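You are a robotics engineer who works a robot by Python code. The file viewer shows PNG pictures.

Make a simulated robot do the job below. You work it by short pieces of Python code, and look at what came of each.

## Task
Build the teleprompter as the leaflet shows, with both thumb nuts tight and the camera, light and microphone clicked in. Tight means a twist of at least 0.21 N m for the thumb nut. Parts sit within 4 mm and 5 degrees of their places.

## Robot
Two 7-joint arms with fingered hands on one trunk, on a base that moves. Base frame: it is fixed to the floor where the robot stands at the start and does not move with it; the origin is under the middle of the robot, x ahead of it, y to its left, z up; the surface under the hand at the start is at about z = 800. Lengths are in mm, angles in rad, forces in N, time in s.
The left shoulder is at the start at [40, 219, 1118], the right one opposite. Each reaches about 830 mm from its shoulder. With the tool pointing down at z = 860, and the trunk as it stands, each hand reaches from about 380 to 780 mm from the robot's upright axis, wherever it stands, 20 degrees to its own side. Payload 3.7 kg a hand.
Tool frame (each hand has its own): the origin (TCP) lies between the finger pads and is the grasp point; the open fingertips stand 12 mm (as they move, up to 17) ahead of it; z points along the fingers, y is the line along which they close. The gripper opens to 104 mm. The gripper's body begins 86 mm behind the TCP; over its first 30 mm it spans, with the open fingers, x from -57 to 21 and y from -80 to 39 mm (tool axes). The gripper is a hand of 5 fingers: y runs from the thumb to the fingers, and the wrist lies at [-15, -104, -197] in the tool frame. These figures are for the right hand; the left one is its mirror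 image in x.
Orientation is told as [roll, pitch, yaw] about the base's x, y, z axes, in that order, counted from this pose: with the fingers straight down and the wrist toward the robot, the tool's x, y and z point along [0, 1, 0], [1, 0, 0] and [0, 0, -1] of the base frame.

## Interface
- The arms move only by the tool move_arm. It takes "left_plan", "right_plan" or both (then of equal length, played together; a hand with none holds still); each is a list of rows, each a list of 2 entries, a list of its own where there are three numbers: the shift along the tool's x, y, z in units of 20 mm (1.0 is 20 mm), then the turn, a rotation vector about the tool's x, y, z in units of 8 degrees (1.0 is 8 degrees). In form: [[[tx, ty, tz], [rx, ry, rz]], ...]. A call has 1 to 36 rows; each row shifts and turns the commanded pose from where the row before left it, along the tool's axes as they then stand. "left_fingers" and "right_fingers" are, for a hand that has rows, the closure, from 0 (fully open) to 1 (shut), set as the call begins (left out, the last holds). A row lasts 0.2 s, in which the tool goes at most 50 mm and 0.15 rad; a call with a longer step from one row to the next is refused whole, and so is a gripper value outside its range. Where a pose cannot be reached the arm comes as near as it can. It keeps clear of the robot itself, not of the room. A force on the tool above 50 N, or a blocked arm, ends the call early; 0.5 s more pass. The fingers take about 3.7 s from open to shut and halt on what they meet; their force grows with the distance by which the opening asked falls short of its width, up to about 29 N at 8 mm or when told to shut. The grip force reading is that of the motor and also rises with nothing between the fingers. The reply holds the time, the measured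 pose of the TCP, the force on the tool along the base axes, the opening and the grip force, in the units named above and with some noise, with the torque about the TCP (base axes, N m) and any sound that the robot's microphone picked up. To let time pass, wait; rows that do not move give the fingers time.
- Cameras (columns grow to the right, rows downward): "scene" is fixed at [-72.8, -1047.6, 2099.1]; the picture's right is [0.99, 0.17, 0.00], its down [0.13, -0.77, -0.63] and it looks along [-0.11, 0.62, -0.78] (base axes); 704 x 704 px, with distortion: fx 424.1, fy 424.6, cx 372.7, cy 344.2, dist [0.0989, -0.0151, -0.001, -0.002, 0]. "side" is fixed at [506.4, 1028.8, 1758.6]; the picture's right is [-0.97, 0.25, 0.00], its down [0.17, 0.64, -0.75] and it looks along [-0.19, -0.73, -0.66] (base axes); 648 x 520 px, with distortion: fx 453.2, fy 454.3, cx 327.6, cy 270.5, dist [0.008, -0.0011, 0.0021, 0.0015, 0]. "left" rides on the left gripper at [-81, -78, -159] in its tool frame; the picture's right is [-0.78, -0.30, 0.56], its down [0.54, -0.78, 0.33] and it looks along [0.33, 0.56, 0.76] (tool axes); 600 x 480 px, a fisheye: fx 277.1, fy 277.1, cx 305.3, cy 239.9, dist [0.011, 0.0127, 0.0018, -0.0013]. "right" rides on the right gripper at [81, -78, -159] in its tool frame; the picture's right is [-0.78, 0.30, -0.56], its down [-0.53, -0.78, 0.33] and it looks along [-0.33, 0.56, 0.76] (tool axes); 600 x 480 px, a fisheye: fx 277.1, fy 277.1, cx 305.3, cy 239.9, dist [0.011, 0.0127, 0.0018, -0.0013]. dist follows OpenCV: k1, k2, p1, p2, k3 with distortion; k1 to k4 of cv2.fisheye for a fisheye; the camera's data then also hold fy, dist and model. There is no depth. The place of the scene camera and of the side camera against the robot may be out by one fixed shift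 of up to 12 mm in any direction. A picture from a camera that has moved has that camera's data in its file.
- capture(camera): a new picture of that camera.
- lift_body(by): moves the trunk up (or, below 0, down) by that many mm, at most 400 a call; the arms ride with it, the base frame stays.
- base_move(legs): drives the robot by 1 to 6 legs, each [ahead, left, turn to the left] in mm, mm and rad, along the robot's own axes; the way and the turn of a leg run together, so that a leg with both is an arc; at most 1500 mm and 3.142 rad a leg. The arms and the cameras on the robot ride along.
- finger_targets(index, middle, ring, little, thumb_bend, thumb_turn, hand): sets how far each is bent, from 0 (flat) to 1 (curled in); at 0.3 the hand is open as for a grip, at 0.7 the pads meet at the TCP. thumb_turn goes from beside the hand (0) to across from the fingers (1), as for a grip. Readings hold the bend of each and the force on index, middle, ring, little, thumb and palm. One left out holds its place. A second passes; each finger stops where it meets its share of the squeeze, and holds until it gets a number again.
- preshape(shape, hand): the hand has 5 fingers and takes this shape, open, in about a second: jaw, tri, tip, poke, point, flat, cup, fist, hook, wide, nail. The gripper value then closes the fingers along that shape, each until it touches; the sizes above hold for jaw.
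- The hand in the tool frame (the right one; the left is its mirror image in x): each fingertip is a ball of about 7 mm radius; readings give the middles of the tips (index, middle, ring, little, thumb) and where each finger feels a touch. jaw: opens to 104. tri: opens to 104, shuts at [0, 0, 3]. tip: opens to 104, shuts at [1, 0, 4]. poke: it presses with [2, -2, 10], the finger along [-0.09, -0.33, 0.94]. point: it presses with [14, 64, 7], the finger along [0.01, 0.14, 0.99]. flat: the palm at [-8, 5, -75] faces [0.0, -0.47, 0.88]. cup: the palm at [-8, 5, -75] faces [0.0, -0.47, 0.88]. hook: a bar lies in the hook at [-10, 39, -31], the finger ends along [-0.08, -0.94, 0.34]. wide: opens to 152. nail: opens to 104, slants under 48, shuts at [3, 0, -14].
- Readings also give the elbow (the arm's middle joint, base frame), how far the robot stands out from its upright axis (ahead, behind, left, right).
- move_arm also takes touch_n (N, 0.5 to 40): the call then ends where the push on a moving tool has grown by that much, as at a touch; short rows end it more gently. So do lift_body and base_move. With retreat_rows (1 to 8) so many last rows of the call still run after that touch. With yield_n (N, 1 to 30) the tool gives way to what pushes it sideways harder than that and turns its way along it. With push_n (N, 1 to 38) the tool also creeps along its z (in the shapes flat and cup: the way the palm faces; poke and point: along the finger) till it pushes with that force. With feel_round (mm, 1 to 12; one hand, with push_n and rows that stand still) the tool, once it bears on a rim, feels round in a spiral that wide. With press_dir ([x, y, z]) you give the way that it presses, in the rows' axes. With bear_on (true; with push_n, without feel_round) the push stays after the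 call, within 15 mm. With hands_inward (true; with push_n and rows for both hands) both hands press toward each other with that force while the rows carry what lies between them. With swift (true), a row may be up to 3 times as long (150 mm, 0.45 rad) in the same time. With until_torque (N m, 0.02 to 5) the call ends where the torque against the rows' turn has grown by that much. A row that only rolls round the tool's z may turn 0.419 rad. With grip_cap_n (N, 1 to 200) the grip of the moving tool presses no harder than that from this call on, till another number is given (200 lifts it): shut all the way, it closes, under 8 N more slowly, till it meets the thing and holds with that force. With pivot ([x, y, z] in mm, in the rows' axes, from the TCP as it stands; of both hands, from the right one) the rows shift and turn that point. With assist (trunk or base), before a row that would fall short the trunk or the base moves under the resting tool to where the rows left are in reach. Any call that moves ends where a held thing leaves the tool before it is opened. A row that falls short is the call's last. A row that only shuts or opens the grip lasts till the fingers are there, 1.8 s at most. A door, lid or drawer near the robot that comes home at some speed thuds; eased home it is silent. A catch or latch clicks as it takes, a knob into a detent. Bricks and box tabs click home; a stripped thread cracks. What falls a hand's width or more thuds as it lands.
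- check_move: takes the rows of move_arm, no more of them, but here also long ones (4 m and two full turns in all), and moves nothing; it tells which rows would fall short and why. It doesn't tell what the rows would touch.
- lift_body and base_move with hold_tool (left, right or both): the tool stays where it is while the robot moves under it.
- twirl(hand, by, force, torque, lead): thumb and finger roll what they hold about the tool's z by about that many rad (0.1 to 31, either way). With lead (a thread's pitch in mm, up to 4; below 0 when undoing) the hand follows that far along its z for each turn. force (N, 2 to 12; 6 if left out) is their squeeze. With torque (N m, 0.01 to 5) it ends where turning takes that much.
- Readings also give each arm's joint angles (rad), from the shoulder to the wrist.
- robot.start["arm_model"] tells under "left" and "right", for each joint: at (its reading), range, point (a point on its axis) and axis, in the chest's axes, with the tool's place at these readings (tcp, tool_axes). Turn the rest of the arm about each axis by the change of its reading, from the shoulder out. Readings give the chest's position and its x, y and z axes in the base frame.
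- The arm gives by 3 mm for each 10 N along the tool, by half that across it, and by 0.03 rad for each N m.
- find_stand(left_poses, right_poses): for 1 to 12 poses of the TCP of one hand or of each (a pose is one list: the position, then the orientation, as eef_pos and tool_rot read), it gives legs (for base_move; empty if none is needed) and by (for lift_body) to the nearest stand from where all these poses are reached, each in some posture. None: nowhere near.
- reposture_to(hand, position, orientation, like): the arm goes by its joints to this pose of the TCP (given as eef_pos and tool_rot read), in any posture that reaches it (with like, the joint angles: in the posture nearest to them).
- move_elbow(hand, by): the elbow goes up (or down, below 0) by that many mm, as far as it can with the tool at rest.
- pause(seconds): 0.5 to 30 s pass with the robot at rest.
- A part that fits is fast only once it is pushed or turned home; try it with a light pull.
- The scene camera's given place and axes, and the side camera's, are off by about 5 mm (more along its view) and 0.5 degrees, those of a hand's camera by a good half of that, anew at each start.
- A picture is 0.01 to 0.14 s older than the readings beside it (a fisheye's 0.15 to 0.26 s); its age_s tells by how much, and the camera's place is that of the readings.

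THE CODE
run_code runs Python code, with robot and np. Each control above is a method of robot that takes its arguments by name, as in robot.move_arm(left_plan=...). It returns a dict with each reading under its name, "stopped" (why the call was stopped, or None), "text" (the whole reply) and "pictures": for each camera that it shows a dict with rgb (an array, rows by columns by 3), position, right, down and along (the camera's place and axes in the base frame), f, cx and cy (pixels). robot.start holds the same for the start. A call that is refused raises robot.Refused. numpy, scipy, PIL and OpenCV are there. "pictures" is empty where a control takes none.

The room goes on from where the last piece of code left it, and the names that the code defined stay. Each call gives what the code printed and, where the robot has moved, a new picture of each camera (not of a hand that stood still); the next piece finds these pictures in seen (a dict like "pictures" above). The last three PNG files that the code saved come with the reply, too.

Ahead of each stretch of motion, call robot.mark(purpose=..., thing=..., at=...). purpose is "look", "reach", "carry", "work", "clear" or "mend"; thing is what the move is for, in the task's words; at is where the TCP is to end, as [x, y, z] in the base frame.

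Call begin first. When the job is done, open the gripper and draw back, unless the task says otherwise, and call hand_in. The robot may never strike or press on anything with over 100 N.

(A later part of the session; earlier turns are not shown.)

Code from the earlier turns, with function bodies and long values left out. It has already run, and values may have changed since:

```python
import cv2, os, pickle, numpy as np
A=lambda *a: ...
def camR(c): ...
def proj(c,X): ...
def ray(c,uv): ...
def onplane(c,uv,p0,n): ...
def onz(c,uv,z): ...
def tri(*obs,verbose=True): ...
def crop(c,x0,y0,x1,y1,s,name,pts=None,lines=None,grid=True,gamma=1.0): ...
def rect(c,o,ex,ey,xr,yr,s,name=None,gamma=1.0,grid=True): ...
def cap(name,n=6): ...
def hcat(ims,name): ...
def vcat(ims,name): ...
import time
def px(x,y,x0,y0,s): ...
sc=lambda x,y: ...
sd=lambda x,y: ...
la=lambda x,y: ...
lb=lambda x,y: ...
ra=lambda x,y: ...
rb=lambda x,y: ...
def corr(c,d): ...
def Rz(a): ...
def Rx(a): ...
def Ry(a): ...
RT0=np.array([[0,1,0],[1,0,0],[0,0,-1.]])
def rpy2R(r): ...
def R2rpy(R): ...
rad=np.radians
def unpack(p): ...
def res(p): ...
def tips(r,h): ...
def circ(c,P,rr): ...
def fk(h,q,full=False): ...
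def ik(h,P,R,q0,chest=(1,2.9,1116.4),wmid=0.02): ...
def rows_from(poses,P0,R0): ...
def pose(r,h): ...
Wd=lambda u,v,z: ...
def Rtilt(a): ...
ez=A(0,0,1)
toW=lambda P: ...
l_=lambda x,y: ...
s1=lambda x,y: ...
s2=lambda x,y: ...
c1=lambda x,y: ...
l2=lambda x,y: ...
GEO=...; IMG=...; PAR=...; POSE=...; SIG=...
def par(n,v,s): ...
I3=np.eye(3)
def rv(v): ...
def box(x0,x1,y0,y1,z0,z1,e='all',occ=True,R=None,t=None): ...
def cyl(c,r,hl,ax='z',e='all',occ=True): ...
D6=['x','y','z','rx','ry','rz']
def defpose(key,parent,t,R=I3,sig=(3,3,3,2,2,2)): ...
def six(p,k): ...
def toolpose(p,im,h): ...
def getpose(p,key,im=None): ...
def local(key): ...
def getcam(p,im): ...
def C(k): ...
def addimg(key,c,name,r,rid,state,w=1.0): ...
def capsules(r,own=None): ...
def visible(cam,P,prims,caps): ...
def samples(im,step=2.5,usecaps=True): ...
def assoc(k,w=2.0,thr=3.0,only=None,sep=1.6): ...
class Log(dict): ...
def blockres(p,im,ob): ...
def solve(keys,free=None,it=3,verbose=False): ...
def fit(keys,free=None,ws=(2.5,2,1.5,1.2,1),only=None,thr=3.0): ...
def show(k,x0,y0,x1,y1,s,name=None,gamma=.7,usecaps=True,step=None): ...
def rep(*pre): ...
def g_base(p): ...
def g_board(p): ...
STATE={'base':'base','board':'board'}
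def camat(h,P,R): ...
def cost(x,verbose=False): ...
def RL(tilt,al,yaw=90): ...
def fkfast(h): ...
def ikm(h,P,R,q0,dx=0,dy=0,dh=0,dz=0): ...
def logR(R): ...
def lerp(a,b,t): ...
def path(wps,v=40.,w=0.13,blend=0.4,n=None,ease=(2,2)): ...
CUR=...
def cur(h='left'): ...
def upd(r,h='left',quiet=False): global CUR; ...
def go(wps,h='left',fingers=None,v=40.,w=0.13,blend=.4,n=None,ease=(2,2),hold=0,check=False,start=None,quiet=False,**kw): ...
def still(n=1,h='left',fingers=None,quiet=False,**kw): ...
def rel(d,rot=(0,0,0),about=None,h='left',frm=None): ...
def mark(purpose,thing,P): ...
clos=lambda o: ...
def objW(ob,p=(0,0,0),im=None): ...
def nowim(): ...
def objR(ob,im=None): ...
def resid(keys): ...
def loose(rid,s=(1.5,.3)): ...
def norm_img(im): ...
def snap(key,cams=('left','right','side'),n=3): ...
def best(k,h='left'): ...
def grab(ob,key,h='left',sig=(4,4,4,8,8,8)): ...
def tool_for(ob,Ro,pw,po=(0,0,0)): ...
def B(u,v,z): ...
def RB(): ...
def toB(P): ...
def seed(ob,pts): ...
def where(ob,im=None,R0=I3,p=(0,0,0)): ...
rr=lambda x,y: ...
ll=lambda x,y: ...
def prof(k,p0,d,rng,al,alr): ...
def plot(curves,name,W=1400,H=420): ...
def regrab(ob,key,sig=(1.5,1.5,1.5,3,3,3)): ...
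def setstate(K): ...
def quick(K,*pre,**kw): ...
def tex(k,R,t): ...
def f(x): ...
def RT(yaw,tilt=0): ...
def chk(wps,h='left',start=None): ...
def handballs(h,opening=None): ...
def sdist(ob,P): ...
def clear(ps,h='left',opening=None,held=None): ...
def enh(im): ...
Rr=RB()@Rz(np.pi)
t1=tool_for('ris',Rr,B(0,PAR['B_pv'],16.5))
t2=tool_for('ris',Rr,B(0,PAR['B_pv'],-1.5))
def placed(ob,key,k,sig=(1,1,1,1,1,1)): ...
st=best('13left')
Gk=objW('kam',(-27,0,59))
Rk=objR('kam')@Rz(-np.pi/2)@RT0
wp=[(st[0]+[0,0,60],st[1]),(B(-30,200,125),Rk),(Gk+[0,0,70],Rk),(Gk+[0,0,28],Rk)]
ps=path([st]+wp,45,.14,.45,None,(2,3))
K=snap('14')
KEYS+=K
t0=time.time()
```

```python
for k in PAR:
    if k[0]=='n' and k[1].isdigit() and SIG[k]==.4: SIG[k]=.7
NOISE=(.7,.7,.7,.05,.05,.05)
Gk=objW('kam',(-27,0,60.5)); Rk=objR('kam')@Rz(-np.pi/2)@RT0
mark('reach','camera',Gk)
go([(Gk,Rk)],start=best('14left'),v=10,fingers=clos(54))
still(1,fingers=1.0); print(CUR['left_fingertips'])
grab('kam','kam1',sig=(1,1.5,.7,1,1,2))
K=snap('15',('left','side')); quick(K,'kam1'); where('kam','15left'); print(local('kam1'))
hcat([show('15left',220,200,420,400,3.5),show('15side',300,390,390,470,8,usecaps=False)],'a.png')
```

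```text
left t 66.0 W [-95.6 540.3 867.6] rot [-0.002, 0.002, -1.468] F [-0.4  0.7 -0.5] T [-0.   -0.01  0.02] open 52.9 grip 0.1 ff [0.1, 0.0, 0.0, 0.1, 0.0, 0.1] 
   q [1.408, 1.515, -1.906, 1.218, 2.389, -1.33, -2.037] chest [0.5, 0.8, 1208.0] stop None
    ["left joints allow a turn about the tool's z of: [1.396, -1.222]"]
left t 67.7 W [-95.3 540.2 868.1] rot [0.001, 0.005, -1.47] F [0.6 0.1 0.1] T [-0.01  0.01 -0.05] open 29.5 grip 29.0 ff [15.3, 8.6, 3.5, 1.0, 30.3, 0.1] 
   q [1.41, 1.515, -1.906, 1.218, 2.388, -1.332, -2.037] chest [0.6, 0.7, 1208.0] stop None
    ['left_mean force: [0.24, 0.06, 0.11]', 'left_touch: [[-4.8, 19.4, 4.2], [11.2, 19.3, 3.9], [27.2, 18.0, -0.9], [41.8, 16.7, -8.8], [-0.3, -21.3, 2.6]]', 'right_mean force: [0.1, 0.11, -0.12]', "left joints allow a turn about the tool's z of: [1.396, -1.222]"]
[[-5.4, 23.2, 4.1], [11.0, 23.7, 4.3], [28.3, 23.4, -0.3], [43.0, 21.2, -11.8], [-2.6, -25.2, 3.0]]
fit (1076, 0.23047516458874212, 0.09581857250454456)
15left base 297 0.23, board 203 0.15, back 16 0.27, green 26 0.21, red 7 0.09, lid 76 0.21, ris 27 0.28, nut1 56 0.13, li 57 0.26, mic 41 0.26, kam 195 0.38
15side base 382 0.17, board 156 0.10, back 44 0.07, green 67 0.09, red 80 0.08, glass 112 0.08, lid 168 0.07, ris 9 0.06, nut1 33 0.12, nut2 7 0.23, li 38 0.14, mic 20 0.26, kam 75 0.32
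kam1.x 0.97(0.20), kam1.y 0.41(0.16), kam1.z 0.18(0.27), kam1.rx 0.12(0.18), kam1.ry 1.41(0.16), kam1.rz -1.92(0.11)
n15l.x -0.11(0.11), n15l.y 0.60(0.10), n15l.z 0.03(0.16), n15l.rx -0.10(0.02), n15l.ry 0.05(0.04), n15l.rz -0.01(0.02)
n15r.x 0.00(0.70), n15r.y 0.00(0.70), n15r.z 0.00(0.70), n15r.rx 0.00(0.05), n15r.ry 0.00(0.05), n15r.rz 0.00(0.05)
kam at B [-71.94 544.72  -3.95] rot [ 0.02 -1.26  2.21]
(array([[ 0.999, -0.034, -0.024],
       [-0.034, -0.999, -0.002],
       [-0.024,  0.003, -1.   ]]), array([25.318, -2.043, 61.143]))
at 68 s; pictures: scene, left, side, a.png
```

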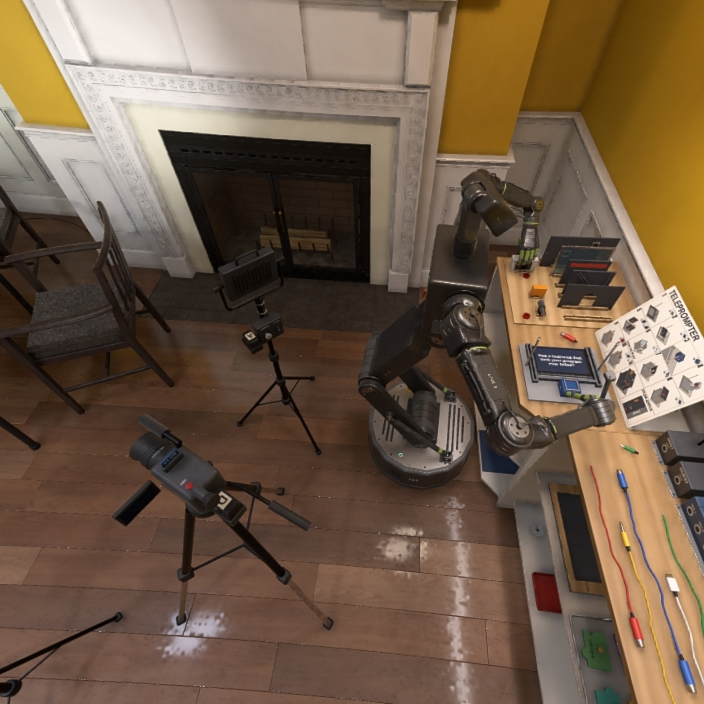

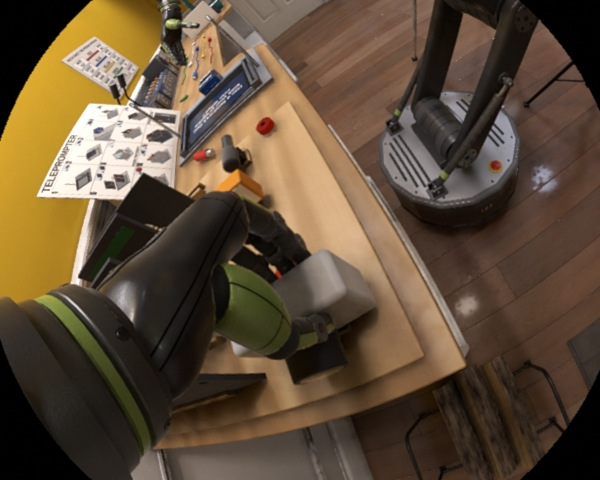

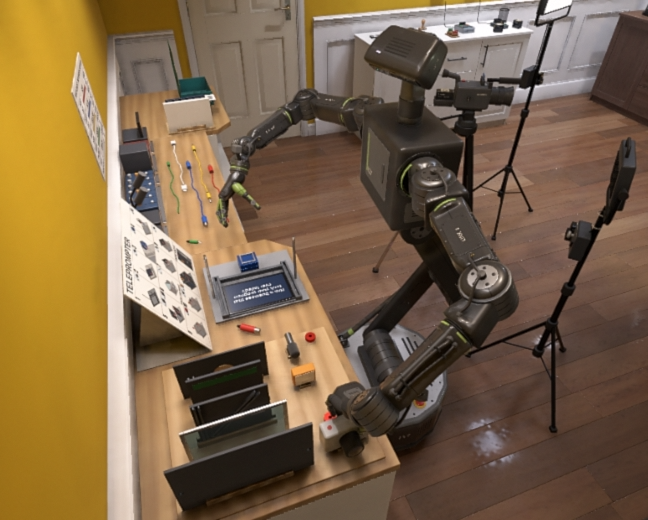

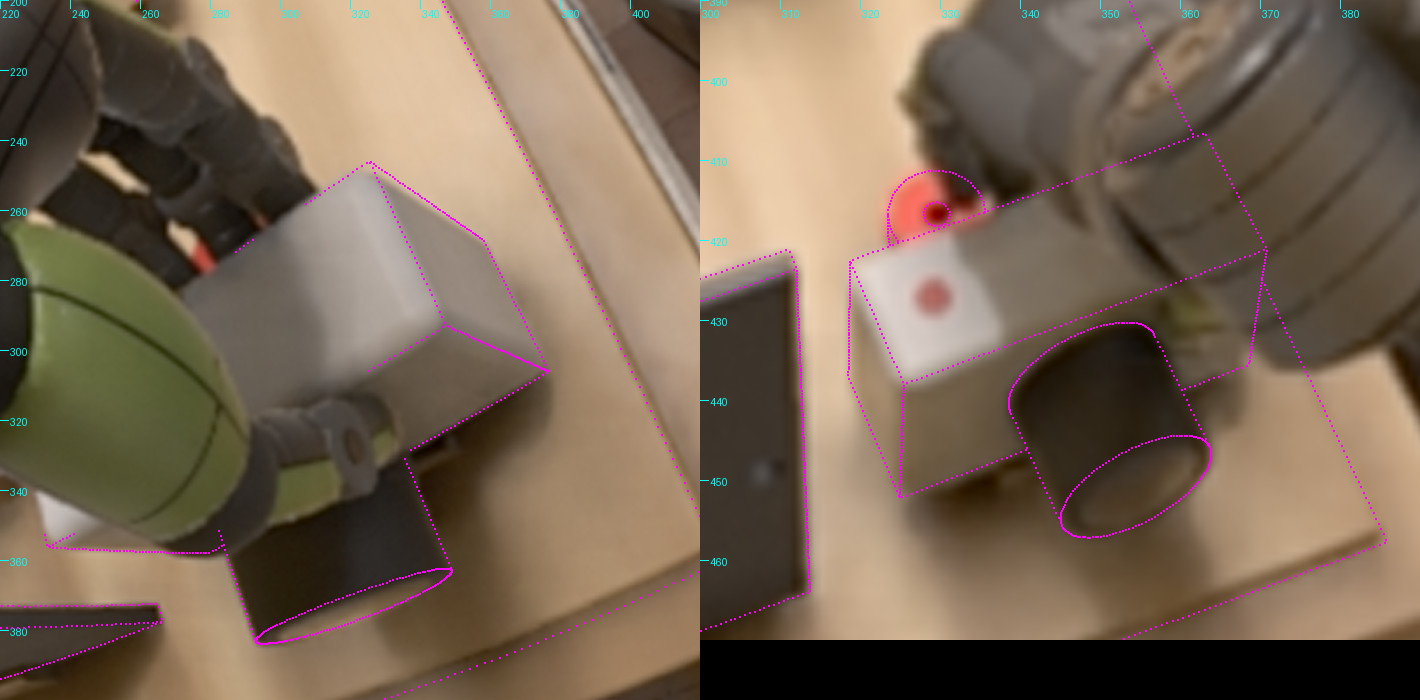

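```python
def rbox(x0,x1,y0,y1,z0,z1,r):
    L=[box(x0,x1,y0+r,y1-r,z0+r,z1-r,e=None),box(x0+r,x1-r,y0,y1,z0+r,z1-r,e=None),box(x0+r,x1-r,y0+r,y1-r,z0,z1,e=None)]
    X_,Y_,Z_=(x0+r,x1-r),(y0+r,y1-r),(z0+r,z1-r); m=lambda a:(a[0]+a[1])/2; hl=lambda a:(a[1]-a[0])/2
    for a in(0,1):
        for b in(0,1): L+=[cyl((m(X_),Y_[a],Z_[b]),r,hl(X_),'x','side'),cyl((X_[a],m(Y_),Z_[b]),r,hl(Y_),'y','side'),cyl((X_[a],Y_[b],m(Z_)),r,hl(Z_),'z','side')]
    return L
par('kam_r',3,1); par('li_r',1.5,.7)
GEO['kam']=lambda p:rbox(-p['kam_w']/2,p['kam_w']/2,-p['kam_d']/2,p['kam_d']/2,p['kam_z0'],p['kam_z1'],p['kam_r'])+[cyl((0,p['kam_d']/2+p['kam_ll']/2,p['kam_lz']),p['kam_lr'],p['kam_ll']/2,'y')]
GEO['li']=lambda p:rbox(-p['li_w']/2,p['li_w']/2,-p['li_d']/2,p['li_d']/2,p['li_z0'],p['li_z1'],p['li_r'])
KEYS+=K
KEYS=[k for k in KEYS if k not in('5side','6side','7side','9side','12side','13side','6right','4cleft')]
fit(KEYS,ws=(2,1.5,1,1)); rep('kam','li_','li0'); where('kam','15left'); resid(K)
st=best('15left')
SOCK=lambda z:objW('ris',(0,0,PAR['ris_h']+z))
tg=tool_for('kam',RB(),SOCK(16))
wp=[(st[0]+[0,0,85],st[1]),(B(-45,180,150),tg[1]),(tg[0]+[0,0,35],tg[1]),tg]
ps=path([st]+wp,40,.14,.45,None,(3,3)); clear(ps[2:],held='kam')
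mark('carry','camera',tg[0]-[0,0,16])
go(wp,start=st,v=40,w=.14,blend=.45,ease=(3,3),hold=3)
K=snap('16'); regrab('kam','kam2',(1.5,1.5,1,2,2,2)); setstate(K); quick(K,'kam2',ws=(4,3,2,1.5,1,1)); where('kam','16left')
hcat([show('16left',220,200,420,400,3.5),show('16right',130,190,300,350,5,usecaps=False)],'a.png')
hcat([rect(C('16side'),B(0,0,-1),-RB()[:,1],-RB()[:,0],(-600,-490),(20,125),7),crop(IMG['16right'],180,210,290,340,6,None,gamma=.6)],'b.png')
```

```text
fit (39901, 0.15718856838518808, 2.1853322854766395)
kam_w 106.95(0.21), kam_d 39.00(0.26), kam_z0 6.80(0.22), kam_z1 69.62(0.19), kam_lr 22.01(0.08), kam_lz 38.30(0.21), kam_ll 33.70(0.17), kam0.x -0.96(0.27), kam0.y -2.60(0.32), kam0.rz 0.17(0.11), kam1.x 0.47(0.28), kam1.y 0.02(0.27), kam1.z 0.46(0.39), kam1.rx 0.56(0.27), kam1.ry -0.04(0.28), kam1.rz -2.41(0.16), kam_r 4.25(0.47)
li_w 55.64(0.15), li_d 23.86(0.19), li_z0 14.05(0.18), li_z1 57.69(0.16), li_f 9.00(2.00), li_fh 5.00(2.00), li_r 2.71(0.36)
li0.x -0.70(0.24), li0.y -1.54(0.23), li0.rz 0.09(0.15)
kam at B [-72.54 545.27  -4.34] rot [0.49 0.18 2.73]
15left base 297 0.23, board 202 0.18, back 13 0.26, green 26 0.19, red 7 0.09, lid 59 0.14, ris 25 0.22, nut1 57 0.10, li 29 0.16, mic 41 0.20, kam 158 0.14
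15side base 381 0.16, board 156 0.10, back 44 0.07, green 67 0.11, red 79 0.10, glass 112 0.10, lid 168 0.08, ris 9 0.05, nut1 34 0.11, nut2 6 0.23, li 30 0.12, mic 20 0.28, kam 56 0.18
hand clearance:  of 20
kam clearance: base 44.9@19, back 26.7@7, green 59.4@6, glass 53.8@2, lid 30.9@0, ris 19.1@19, nut2 55.3@0, li 36.7@4, mic 51.3@6 of 20
left t 74.0 W [ -27.3 -103.7  926.2] rot [0.007, -0.007, -1.515] F [ 1.5 -0.2 -3.5] T [-0.    0.1   0.04] open 28.2 grip 29.0 ff [15.2, 9.4, 4.2, 1.6, 34.2, 0.1] 
   q [1.543, 0.246, -1.81, 1.531, 1.754, -0.689, -0.34] chest [2.8, -1.7, 1210.3] stop None
    ['left_mean force: [0.31, 0.0, -3.25]', 'left_touch: [[-4.6, 18.1, 4.2], [11.5, 18.7, 3.7], [27.2, 18.3, 0.4], [43.1, 18.2, -7.9], [1.0, -21.8, 3.4]]', 'right_mean force: [0.13, 0.26, 0.28]', "left joints allow a turn about the tool's z of: [1.571, -0.175]"]
fit (2398, 0.1826898721947427, 0.020541898404269163)
16left base 1168 0.20, ris 49 0.45, kam 121 0.20
16right base 686 0.15, board 52 0.07, back 24 0.07, green 5 0.04, red 1 0.56, glass 5 0.19, lid 16 0.09, ris 110 0.16, kam 98 0.24
16side base 325 0.17, board 186 0.12, back 44 0.07, green 68 0.12, red 78 0.08, glass 112 0.10, lid 168 0.06, ris 6 0.14, nut1 34 0.11, nut2 32 0.14, li 31 0.09, mic 20 0.26, kam 63 0.18
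kam2.x -0.79(0.17), kam2.y 1.26(0.17), kam2.z 1.55(0.20), kam2.rx -0.58(0.26), kam2.ry -1.88(0.21), kam2.rz 1.59(0.15)
n16l.x 0.44(0.07), n16l.y -0.86(0.04), n16l.z 0.52(0.11), n16l.rx 0.05(0.03), n16l.ry -0.02(0.03), n16l.rz -0.04(0.02)
n16r.x -0.27(0.10), n16r.y -0.26(0.09), n16r.z 0.15(0.16), n16r.rx 0.01(0.03), n16r.ry 0.01(0.03), n16r.rz 0.02(0.02)
kam at B [  -4.06 -103.44   53.25] rot [-0.65  1.58 -1.51]
at 74 s; pictures: scene, left, side, a.png, b.png
```

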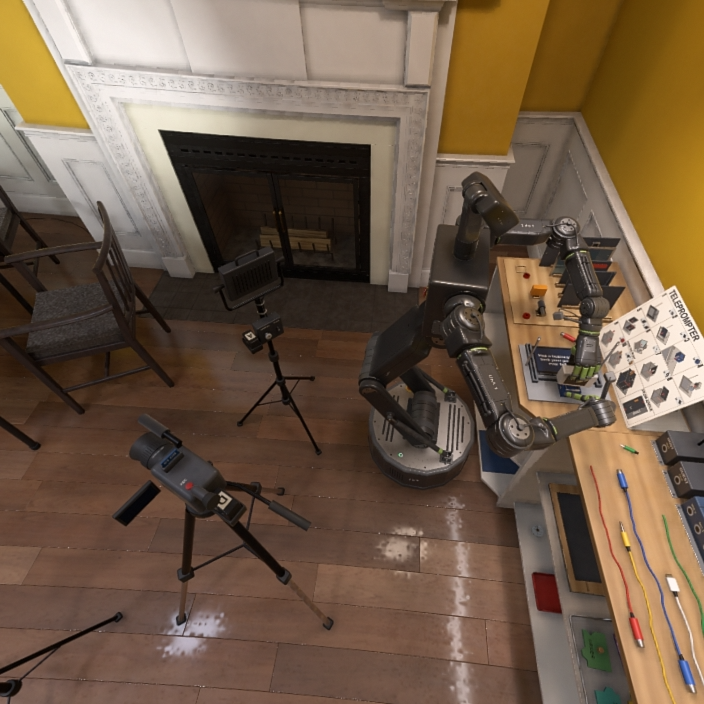

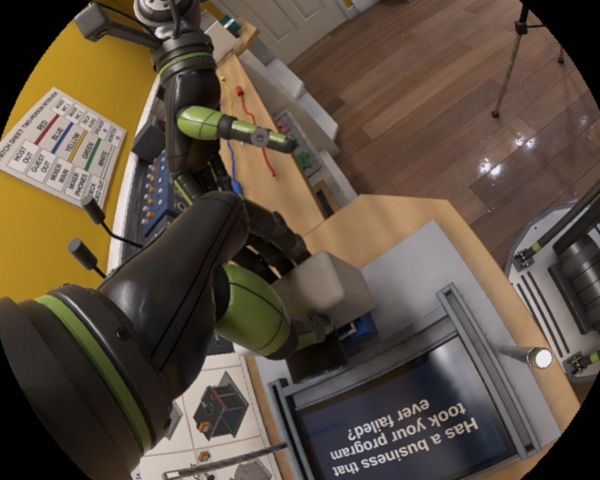

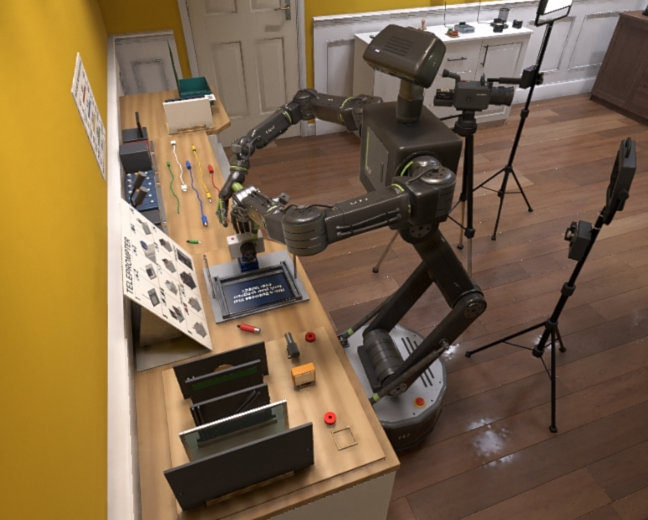

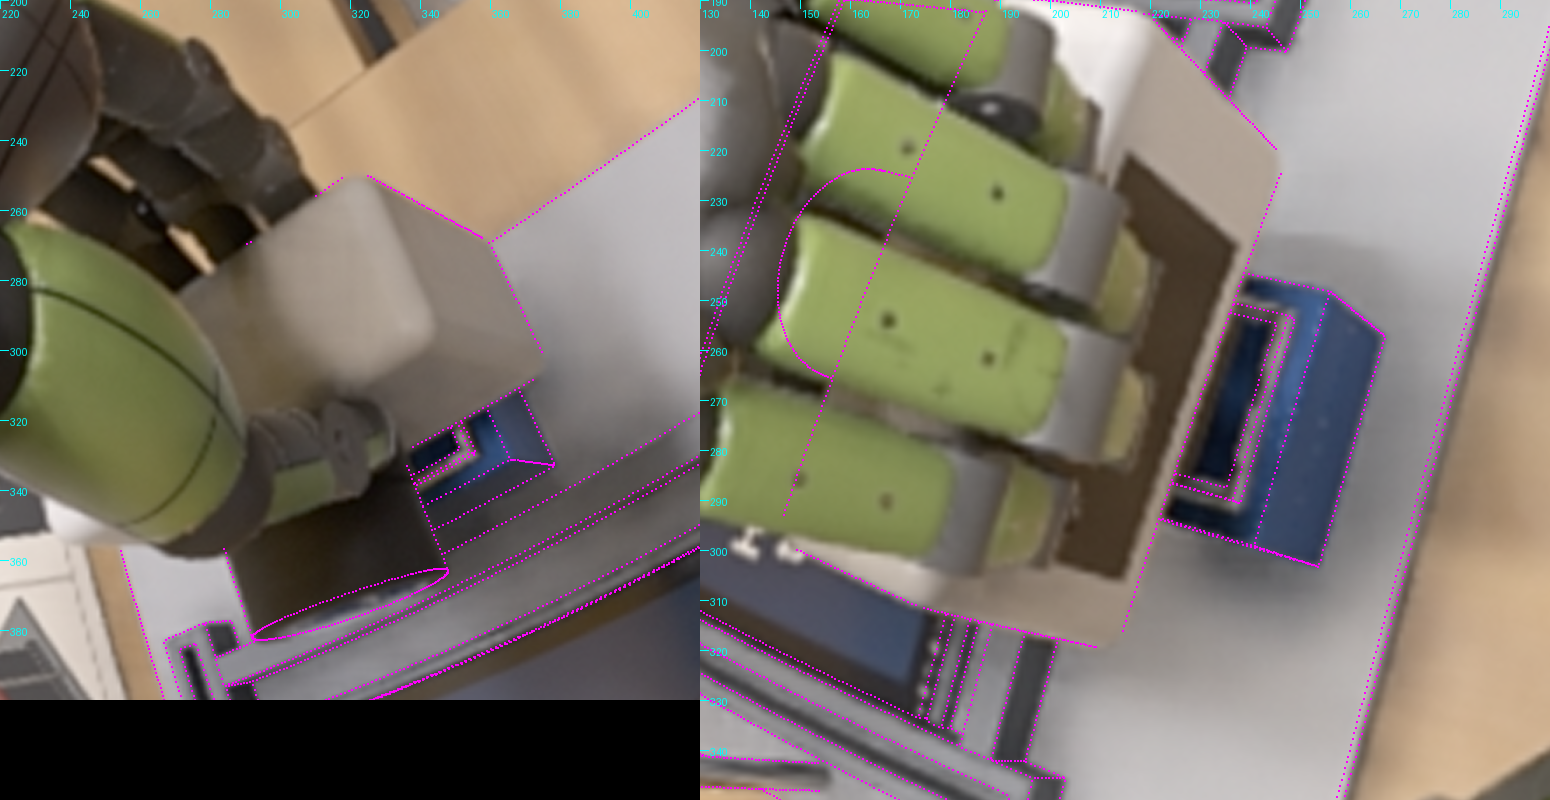

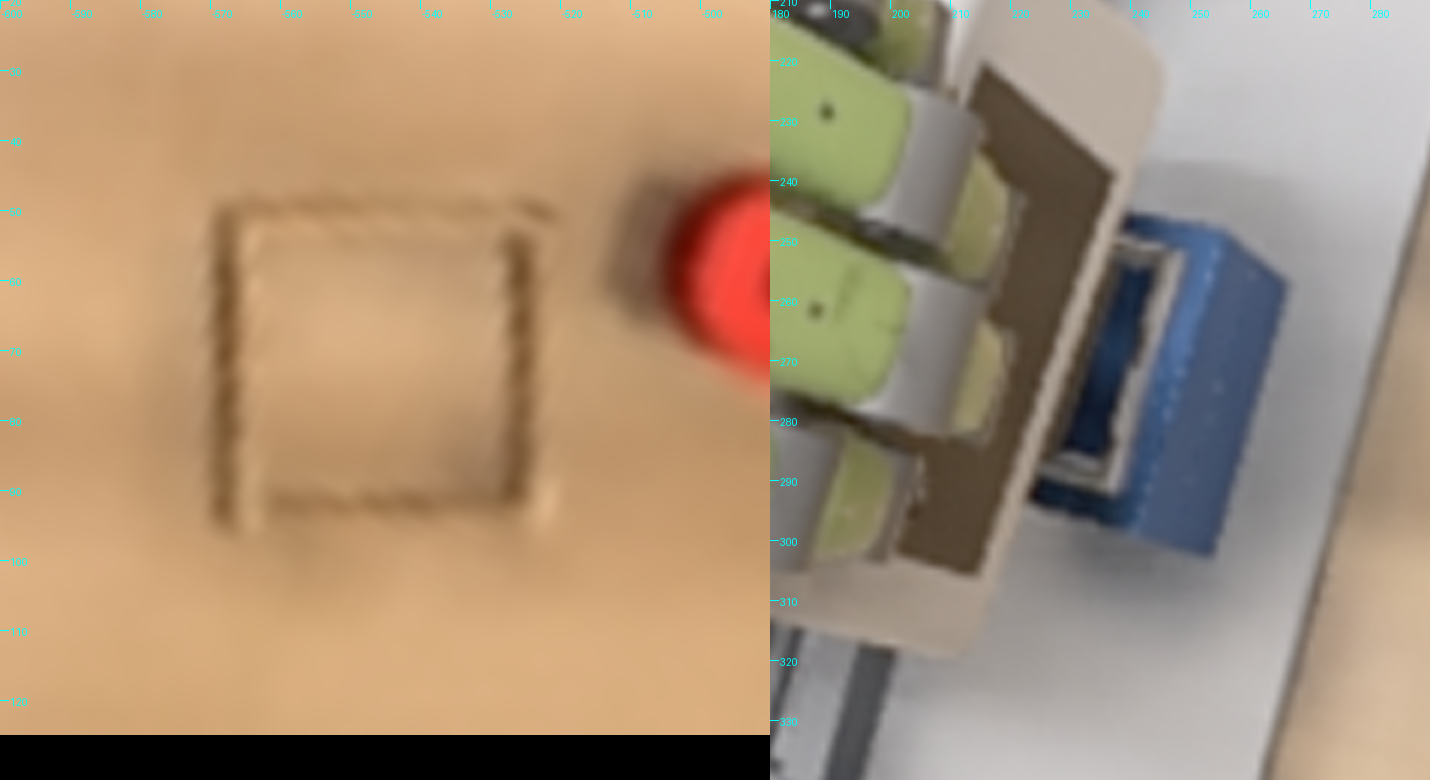

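```python
par('kam_f',17.5,1)
GEO['kam']=lambda p:rbox(-p['kam_w']/2,p['kam_w']/2,-p['kam_d']/2,p['kam_d']/2,p['kam_z0'],p['kam_z1'],p['kam_r'])+[cyl((0,p['kam_d']/2+p['kam_ll']/2,p['kam_lz']),p['kam_lr'],p['kam_ll']/2,'y'),box(-p['kam_f'],p['kam_f'],-p['kam_f'],p['kam_f'],0,p['kam_z0'])]
KEYS+=K; fit(KEYS,ws=(2,1.2,1)); rep('kam_','ris_','ris4'); where('kam','16left'); where('ris',None,Rz(np.pi))
Rs=objR('ris')@Rz(np.pi)
t1=tool_for('kam',Rs,SOCK(8)); t2=tool_for('kam',Rs,SOCK(-1))
go([t1,t2],start=best('16left'),v=2.5,w=.02,blend=.2,touch_n=5,ease=(0,1),hold=2)
print(toB(objW('kam')))
```

```text
fit (42905, 0.1542488524865778, 1.7961730249782364)
kam_w 107.04(0.18), kam_d 39.01(0.23), kam_z0 6.19(0.20), kam_z1 69.72(0.17), kam_lr 21.95(0.08), kam_lz 38.22(0.20), kam_ll 33.88(0.15), kam_r 4.49(0.39), kam_f 17.52(0.14)
ris_w 57.40(0.08), ris_d 53.49(0.07), ris_h 35.39(0.09), ris_ro 20.79(0.06), ris_ri 18.63(0.08), ris_rh 3.61(0.13)
ris4.x -0.58(0.07), ris4.y -0.34(0.12), ris4.rz -0.17(0.14)
kam at B [  -4.11 -103.48   53.55] rot [-0.93  1.59 -1.46]
ris at B [  -0.58 -102.64    0.  ] rot [ 0.    0.   -0.17]
left t 76.5 W [ -25.  -104.7  909.1] rot [0.035, 0.009, -1.498] F [-0.9  0.3 -2.9] T [0.04 0.06 0.03] open 28.4 grip 28.5 ff [15.2, 8.9, 4.0, 2.0, 35.0, 0.0] 
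   q [1.531, 0.225, -1.847, 1.524, 1.679, -0.656, -0.281] chest [2.5, -1.8, 1210.3] stop stopped in row 10 (left hand): the force on the tool changed by as much as was asked; the commanded pose now lies on the row's line, as far along as the tool got
    ['left_touch: [[-4.6, 19.2, 4.4], [10.7, 17.4, 4.0], [26.9, 18.2, -0.2], [42.0, 17.9, -7.7], [1.7, -22.4, 4.0]]', "left joints allow a turn about the tool's z of: [1.571, -0.175]", "stopped in row 10 (left hand): the force on the tool changed by as much as was asked; the commanded pose now lies on the row's line, as far along as the tool got"]
[  -0.031 -102.393   36.274]
at 76 s; pictures: scene, left, side
```

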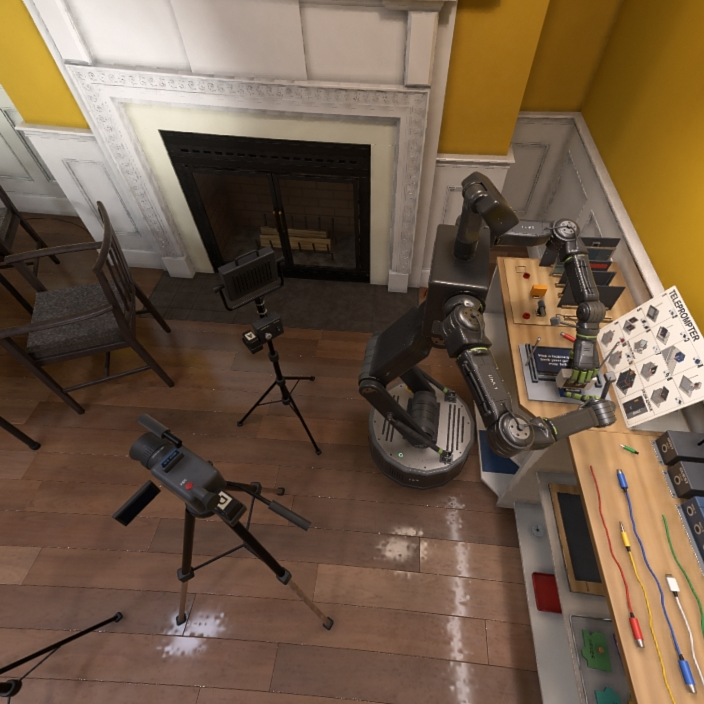

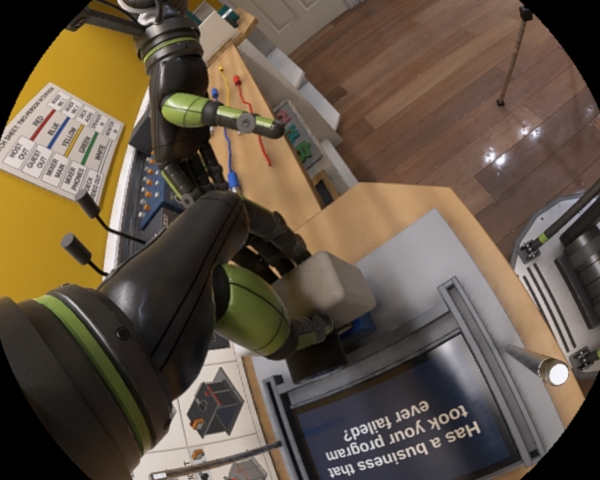

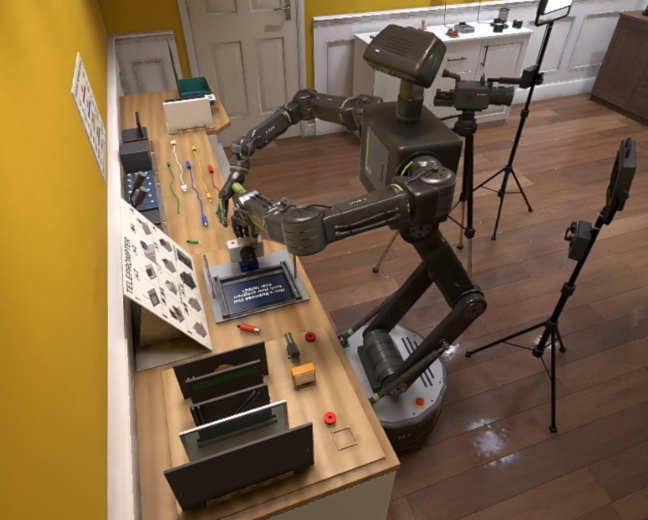

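```python
K=snap('17',('left','right')); regrab('kam','kam3',(1,1,1,1.5,1.5,1.5)); setstate(K); quick(K,'kam3',ws=(3,2,1.5,1,1)); where('kam','17left')
z=toB(objW('kam',im=IMG['17left']))[2]
if z<38:
    mark('work','camera',cur()[0]-[0,0,2])
    r=still(6,push_n=15); print(toB(objW('kam')))
    K=snap('18',('left','right')); regrab('kam','kam4',(1,1,1,1.5,1.5,1.5)); setstate(K); quick(K,'kam4',ws=(3,2,1.5,1,1)); where('kam','18left')
hcat([show(K[0],220,200,420,400,3.5),show(K[1],150,190,300,350,5,usecaps=False)],'a.png')
```

```text
fit (2434, 0.19631015220038828, 0.03598264347305439)
17left base 1233 0.21, ris 41 0.41, kam 115 0.24
17right base 765 0.18, board 55 0.09, back 24 0.05, green 5 0.01, red 1 0.70, glass 5 0.19, lid 18 0.14, ris 91 0.20, kam 81 0.28
kam3.x -0.19(0.19), kam3.y -0.25(0.19), kam3.z 0.39(0.24), kam3.rx 0.34(0.27), kam3.ry -0.15(0.24), kam3.rz -0.15(0.17)
n17l.x 0.70(0.06), n17l.y -0.28(0.04), n17l.z 0.94(0.10), n17l.rx 0.05(0.03), n17l.ry -0.00(0.03), n17l.rz -0.06(0.02)
n17r.x 0.19(0.11), n17r.y -0.29(0.09), n17r.z 0.05(0.17), n17r.rx -0.02(0.03), n17r.ry 0.02(0.03), n17r.rz 0.03(0.02)
kam at B [  -0.07 -102.47   36.42] rot [ 0.39  0.09 -0.31]
left t 77.9 W [ -25.  -106.3  907.2] rot [0.037, 0.012, -1.494] F [-4.1  3.1 11.3] T [0.29 0.   0.19] open 28.4 grip 29.2 ff [15.4, 7.9, 3.7, 2.5, 42.6, 0.0] 
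   q [1.525, 0.218, -1.845, 1.513, 1.674, -0.658, -0.279] chest [1.5, -2.0, 1210.0] stop None
    ['left_mean force: [-3.82, 2.41, 8.83]', 'left_touch: [[-6.1, 17.6, 4.8], [10.9, 18.0, 4.2], [27.2, 18.5, 0.2], [42.4, 16.4, -7.7], [0.7, -24.2, 4.7]]', 'right_mean force: [0.18, 0.06, 0.03]', "left joints allow a turn about the tool's z of: [1.396, 0.0]", 'heard: snap']
[  -0.131 -103.454   34.034]
fit (2434, 0.19713249422346388, 0.024143214781414013)
18left base 1199 0.21, ris 42 0.43, kam 136 0.18
18right base 789 0.19, board 56 0.10, back 24 0.06, green 5 0.04, red 1 0.26, glass 5 0.17, lid 17 0.13, ris 77 0.12, kam 83 0.40
kam4.x -0.19(0.20), kam4.y -0.63(0.17), kam4.z -0.21(0.23), kam4.rx 0.15(0.27), kam4.ry -0.02(0.24), kam4.rz 0.03(0.13)
n18l.x 0.17(0.05), n18l.y 0.58(0.04), n18l.z 0.81(0.10), n18l.rx 0.00(0.03), n18l.ry 0.01(0.03), n18l.rz -0.02(0.02)
n18r.x 0.30(0.11), n18r.y 0.34(0.09), n18r.z 0.73(0.17), n18r.rx 0.00(0.03), n18r.ry 0.02(0.03), n18r.rz 0.04(0.02)
kam at B [  -0.37 -102.08   35.29] rot [ 0.69 -0.07 -0.11]
at 78 s; pictures: scene, side, a.png
```

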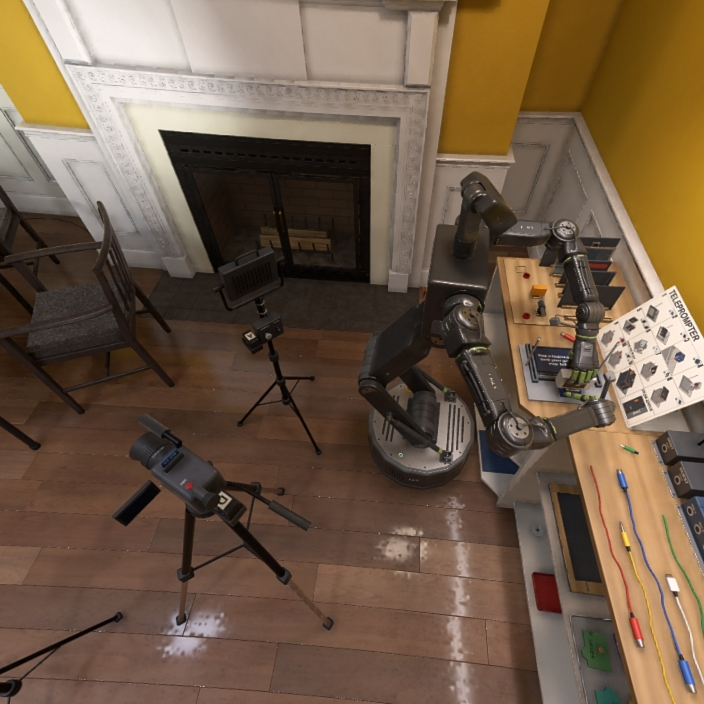

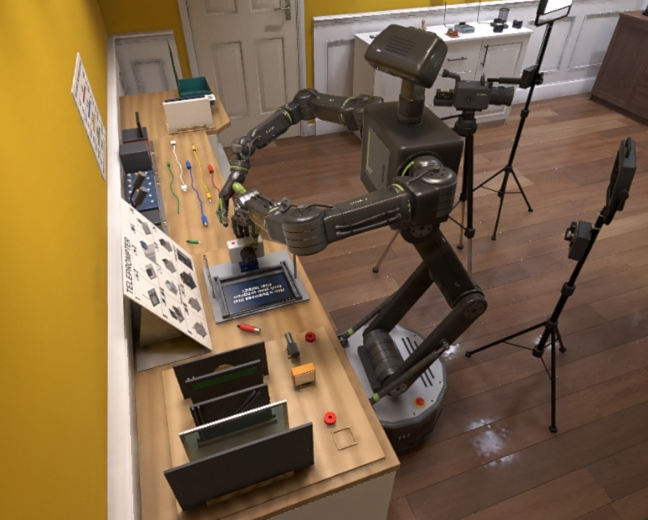

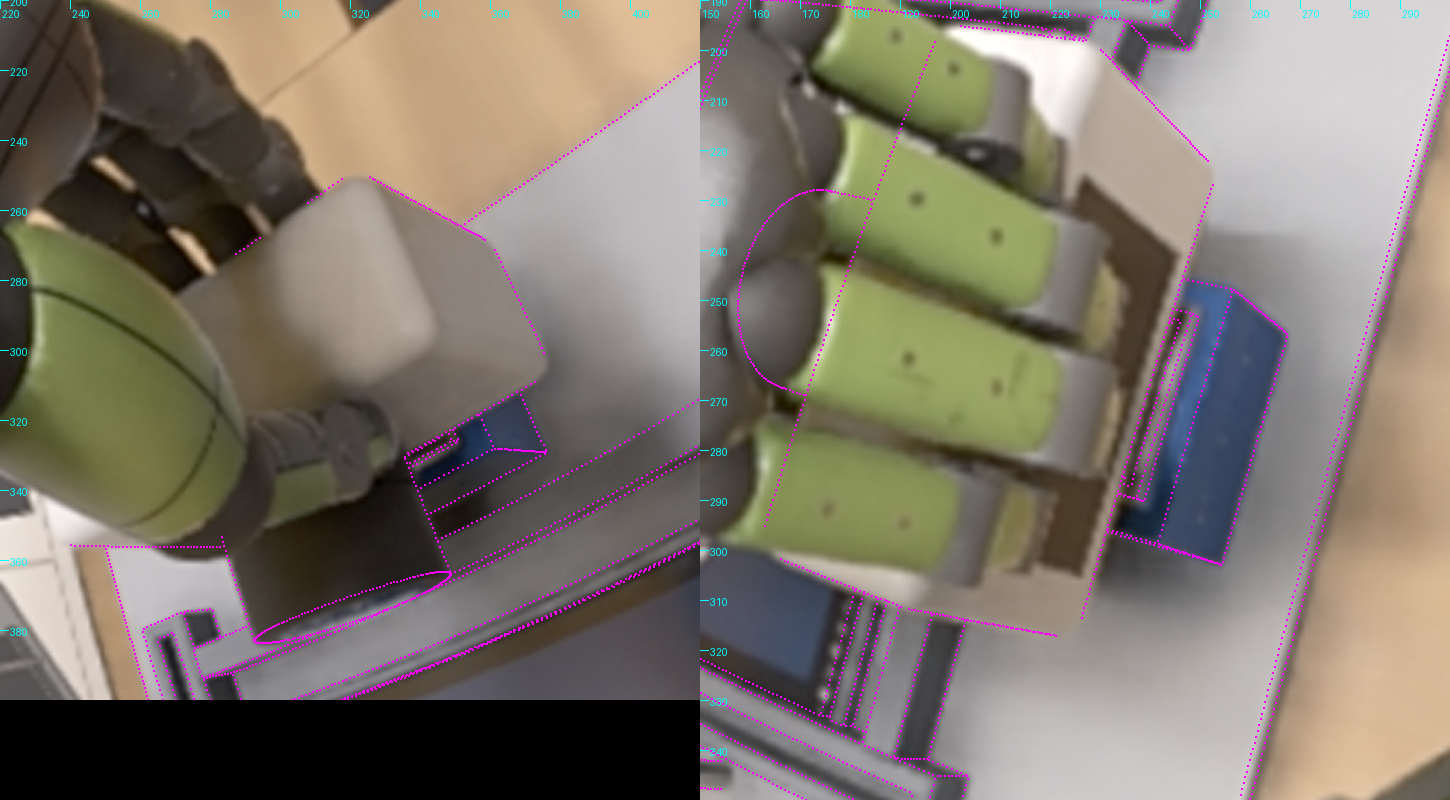

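```python
mark('work','camera',cur()[0]+[0,0,3])
go([rel((0,0,3))],v=1.5,hold=3,ease=(0,0)); print(toB(objW('kam')))
```

```text
left t 79.2 W [ -24.5 -106.1  907.4] rot [0.039, 0.01, -1.496] F [-3.4  1.4  5.3] T [0.17 0.02 0.09] open 28.4 grip 29.2 ff [15.7, 8.1, 3.9, 2.7, 39.1, 0.0] 
   q [1.525, 0.222, -1.843, 1.517, 1.676, -0.658, -0.284] chest [2.3, -1.1, 1210.8] stop None
    ['left_mean force: [-3.41, 0.6, 5.09]', 'left_touch: [[-7.4, 17.9, 4.2], [12.0, 17.6, 4.1], [27.0, 18.3, -0.1], [41.4, 16.8, -8.0], [1.1, -22.8, 4.8]]', 'right_mean force: [0.1, 0.25, -0.02]', "left joints allow a turn about the tool's z of: [1.396, -0.175]"]
[   0.322 -102.848   34.487]
at 79 s; pictures: scene, side
```

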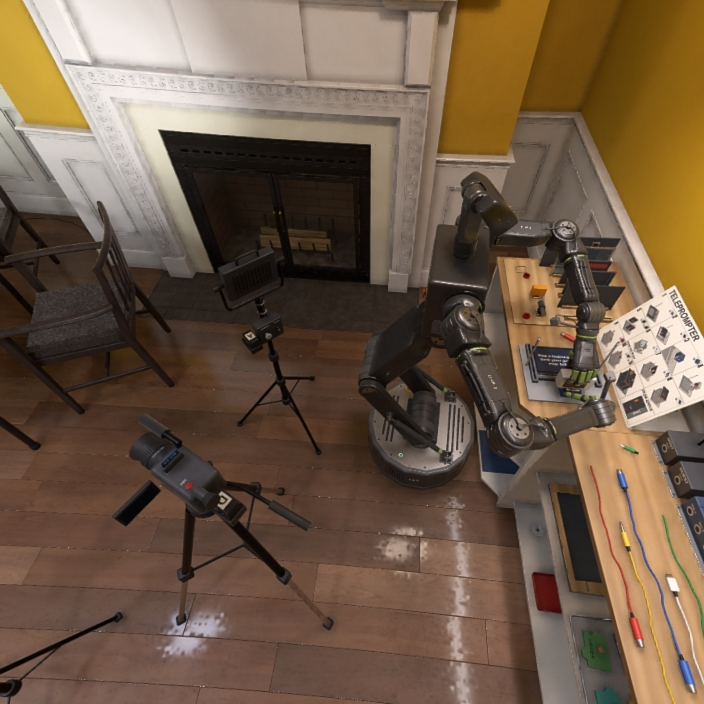

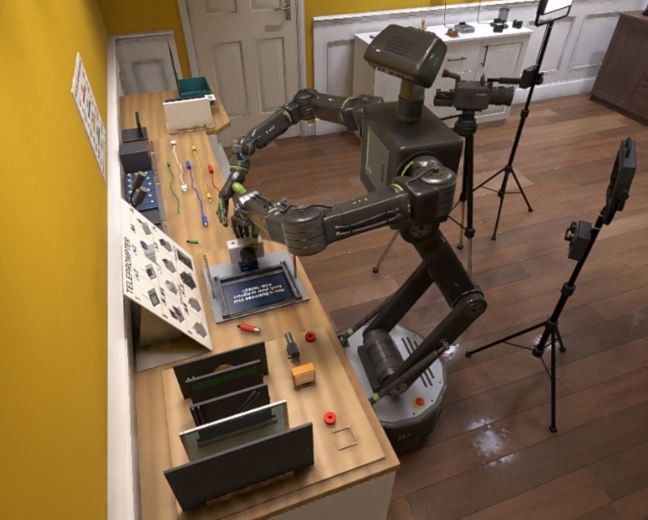

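```python
go([rel((-0.5,-0.3,6))],v=2,hold=3,ease=(0,0)); print(toB(objW('kam')))
K=snap('19',('left','right')); regrab('kam','kam5',(1,1,1,1.5,1.5,1.5)); setstate(K); quick(K,'kam5',ws=(3,2,1.5,1,1)); where('kam','19left')
```

```text
left t 80.7 W [ -24.1 -104.4  907.9] rot [0.034, 0.011, -1.496] F [-0.1  1.7 -6. ] T [0.04 0.11 0.04] open 27.7 grip 28.9 ff [14.9, 8.4, 4.4, 1.6, 33.2, 0.0] 
   q [1.527, 0.227, -1.84, 1.524, 1.676, -0.661, -0.283] chest [3.3, -1.8, 1209.3] stop None
    ['left_mean force: [0.47, 0.48, -5.11]', 'left_touch: [[-7.6, 18.2, 3.7], [11.7, 17.7, 4.7], [27.2, 17.2, -0.3], [41.9, 18.1, -7.5], [1.2, -22.4, 4.0]]', 'right_mean force: [0.0, 0.32, 0.09]', "left joints allow a turn about the tool's z of: [1.571, -0.175]"]
[   0.379 -101.106   34.86 ]
fit (2449, 0.19794995043439934, 0.02310509345191274)
19left base 1235 0.21, ris 40 0.54, kam 132 0.25
19right base 766 0.18, board 59 0.06, back 24 0.08, green 5 0.06, glass 5 0.12, lid 17 0.06, ris 86 0.22, kam 80 0.31
kam5.x -0.35(0.20), kam5.y 0.38(0.19), kam5.z 0.49(0.24), kam5.rx -0.06(0.28), kam5.ry -0.18(0.25), kam5.rz 1.03(0.17)
n19l.x 0.37(0.06), n19l.y -0.34(0.04), n19l.z 1.05(0.10), n19l.rx 0.04(0.03), n19l.ry -0.05(0.03), n19l.rz -0.07(0.02)
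n19r.x 0.09(0.10), n19r.y -0.09(0.09), n19r.z 0.27(0.17), n19r.rx -0.04(0.03), n19r.ry 0.05(0.03), n19r.rz -0.05(0.02)
kam at B [  -0.06 -102.     35.72] rot [ 0.56  0.37 -1.35]
at 81 s; pictures: scene, side
```

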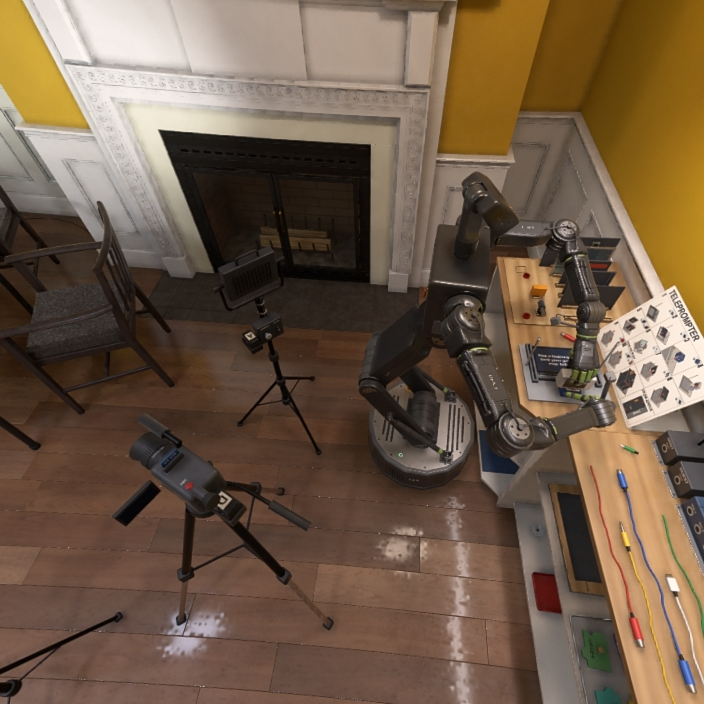

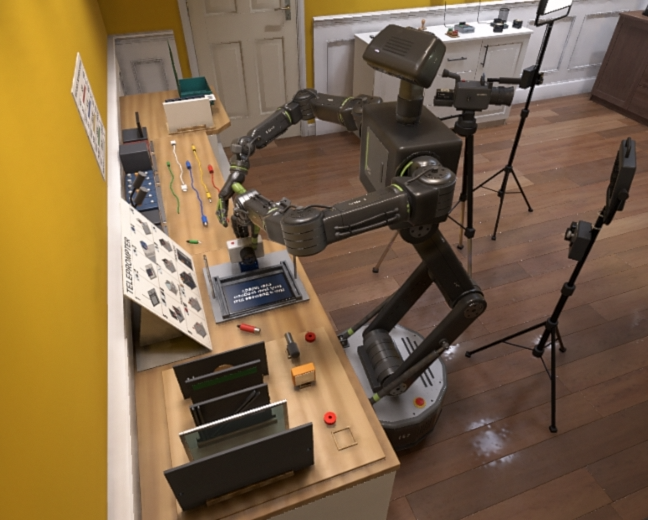

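```python
defpose('kam6','base',(-.3,-102.2,35.4),I3,(1,1,.3,.5,.5,1.5)); STATE['kam']='kam6'; regrab('ris','ris5',(.7,.7,0,0,0,1.5))
st=best('19left')
Gg=objW('green',(-17,2.5,PAR['side_h']-15)); Rg=objR('green')@Rz(rad(85))@RT0; print(toB(Gg))
wp=[(st[0]+[0,0,45],st[1]),(B(10,90,200),RT(-20)),(Gg+[0,0,80],Rg),(Gg+[0,0,32],Rg)]
ps=path([st]+wp,40,.145,.45,None,(2,3)); clear(ps[1:],opening=56); clear([(Gg+[0,0,32],Rg),(Gg,Rg)],opening=30)
go(wp+[(Gg,Rg)],start=st,v=40,w=.145,blend=.45,ease=(2,3),check=True)
Ro=objR('green')
ims=[rect(C(k),objW('green',(0,-3-6,0)),Ro[:,0],-ez,(-90,90),(-155,5),4,gamma=.5) for k in('3left','4bleft','0right','1right')]
vcat([hcat(ims[:2],'t.png'),hcat(ims[2:],'t.png')],'a.png'); os.remove('t.png')
```

```text
[130.518 384.513 125.512]
hand clearance: back 35.6@24, green 25.1@24, red 18.5@24, kam 25.2@0 of 25
hand clearance: back 34.9@1, green 8.8@1, red 13.2@1 of 2
27 rows; every row is in reach
at 81 s; pictures: scene, side, a.png
```

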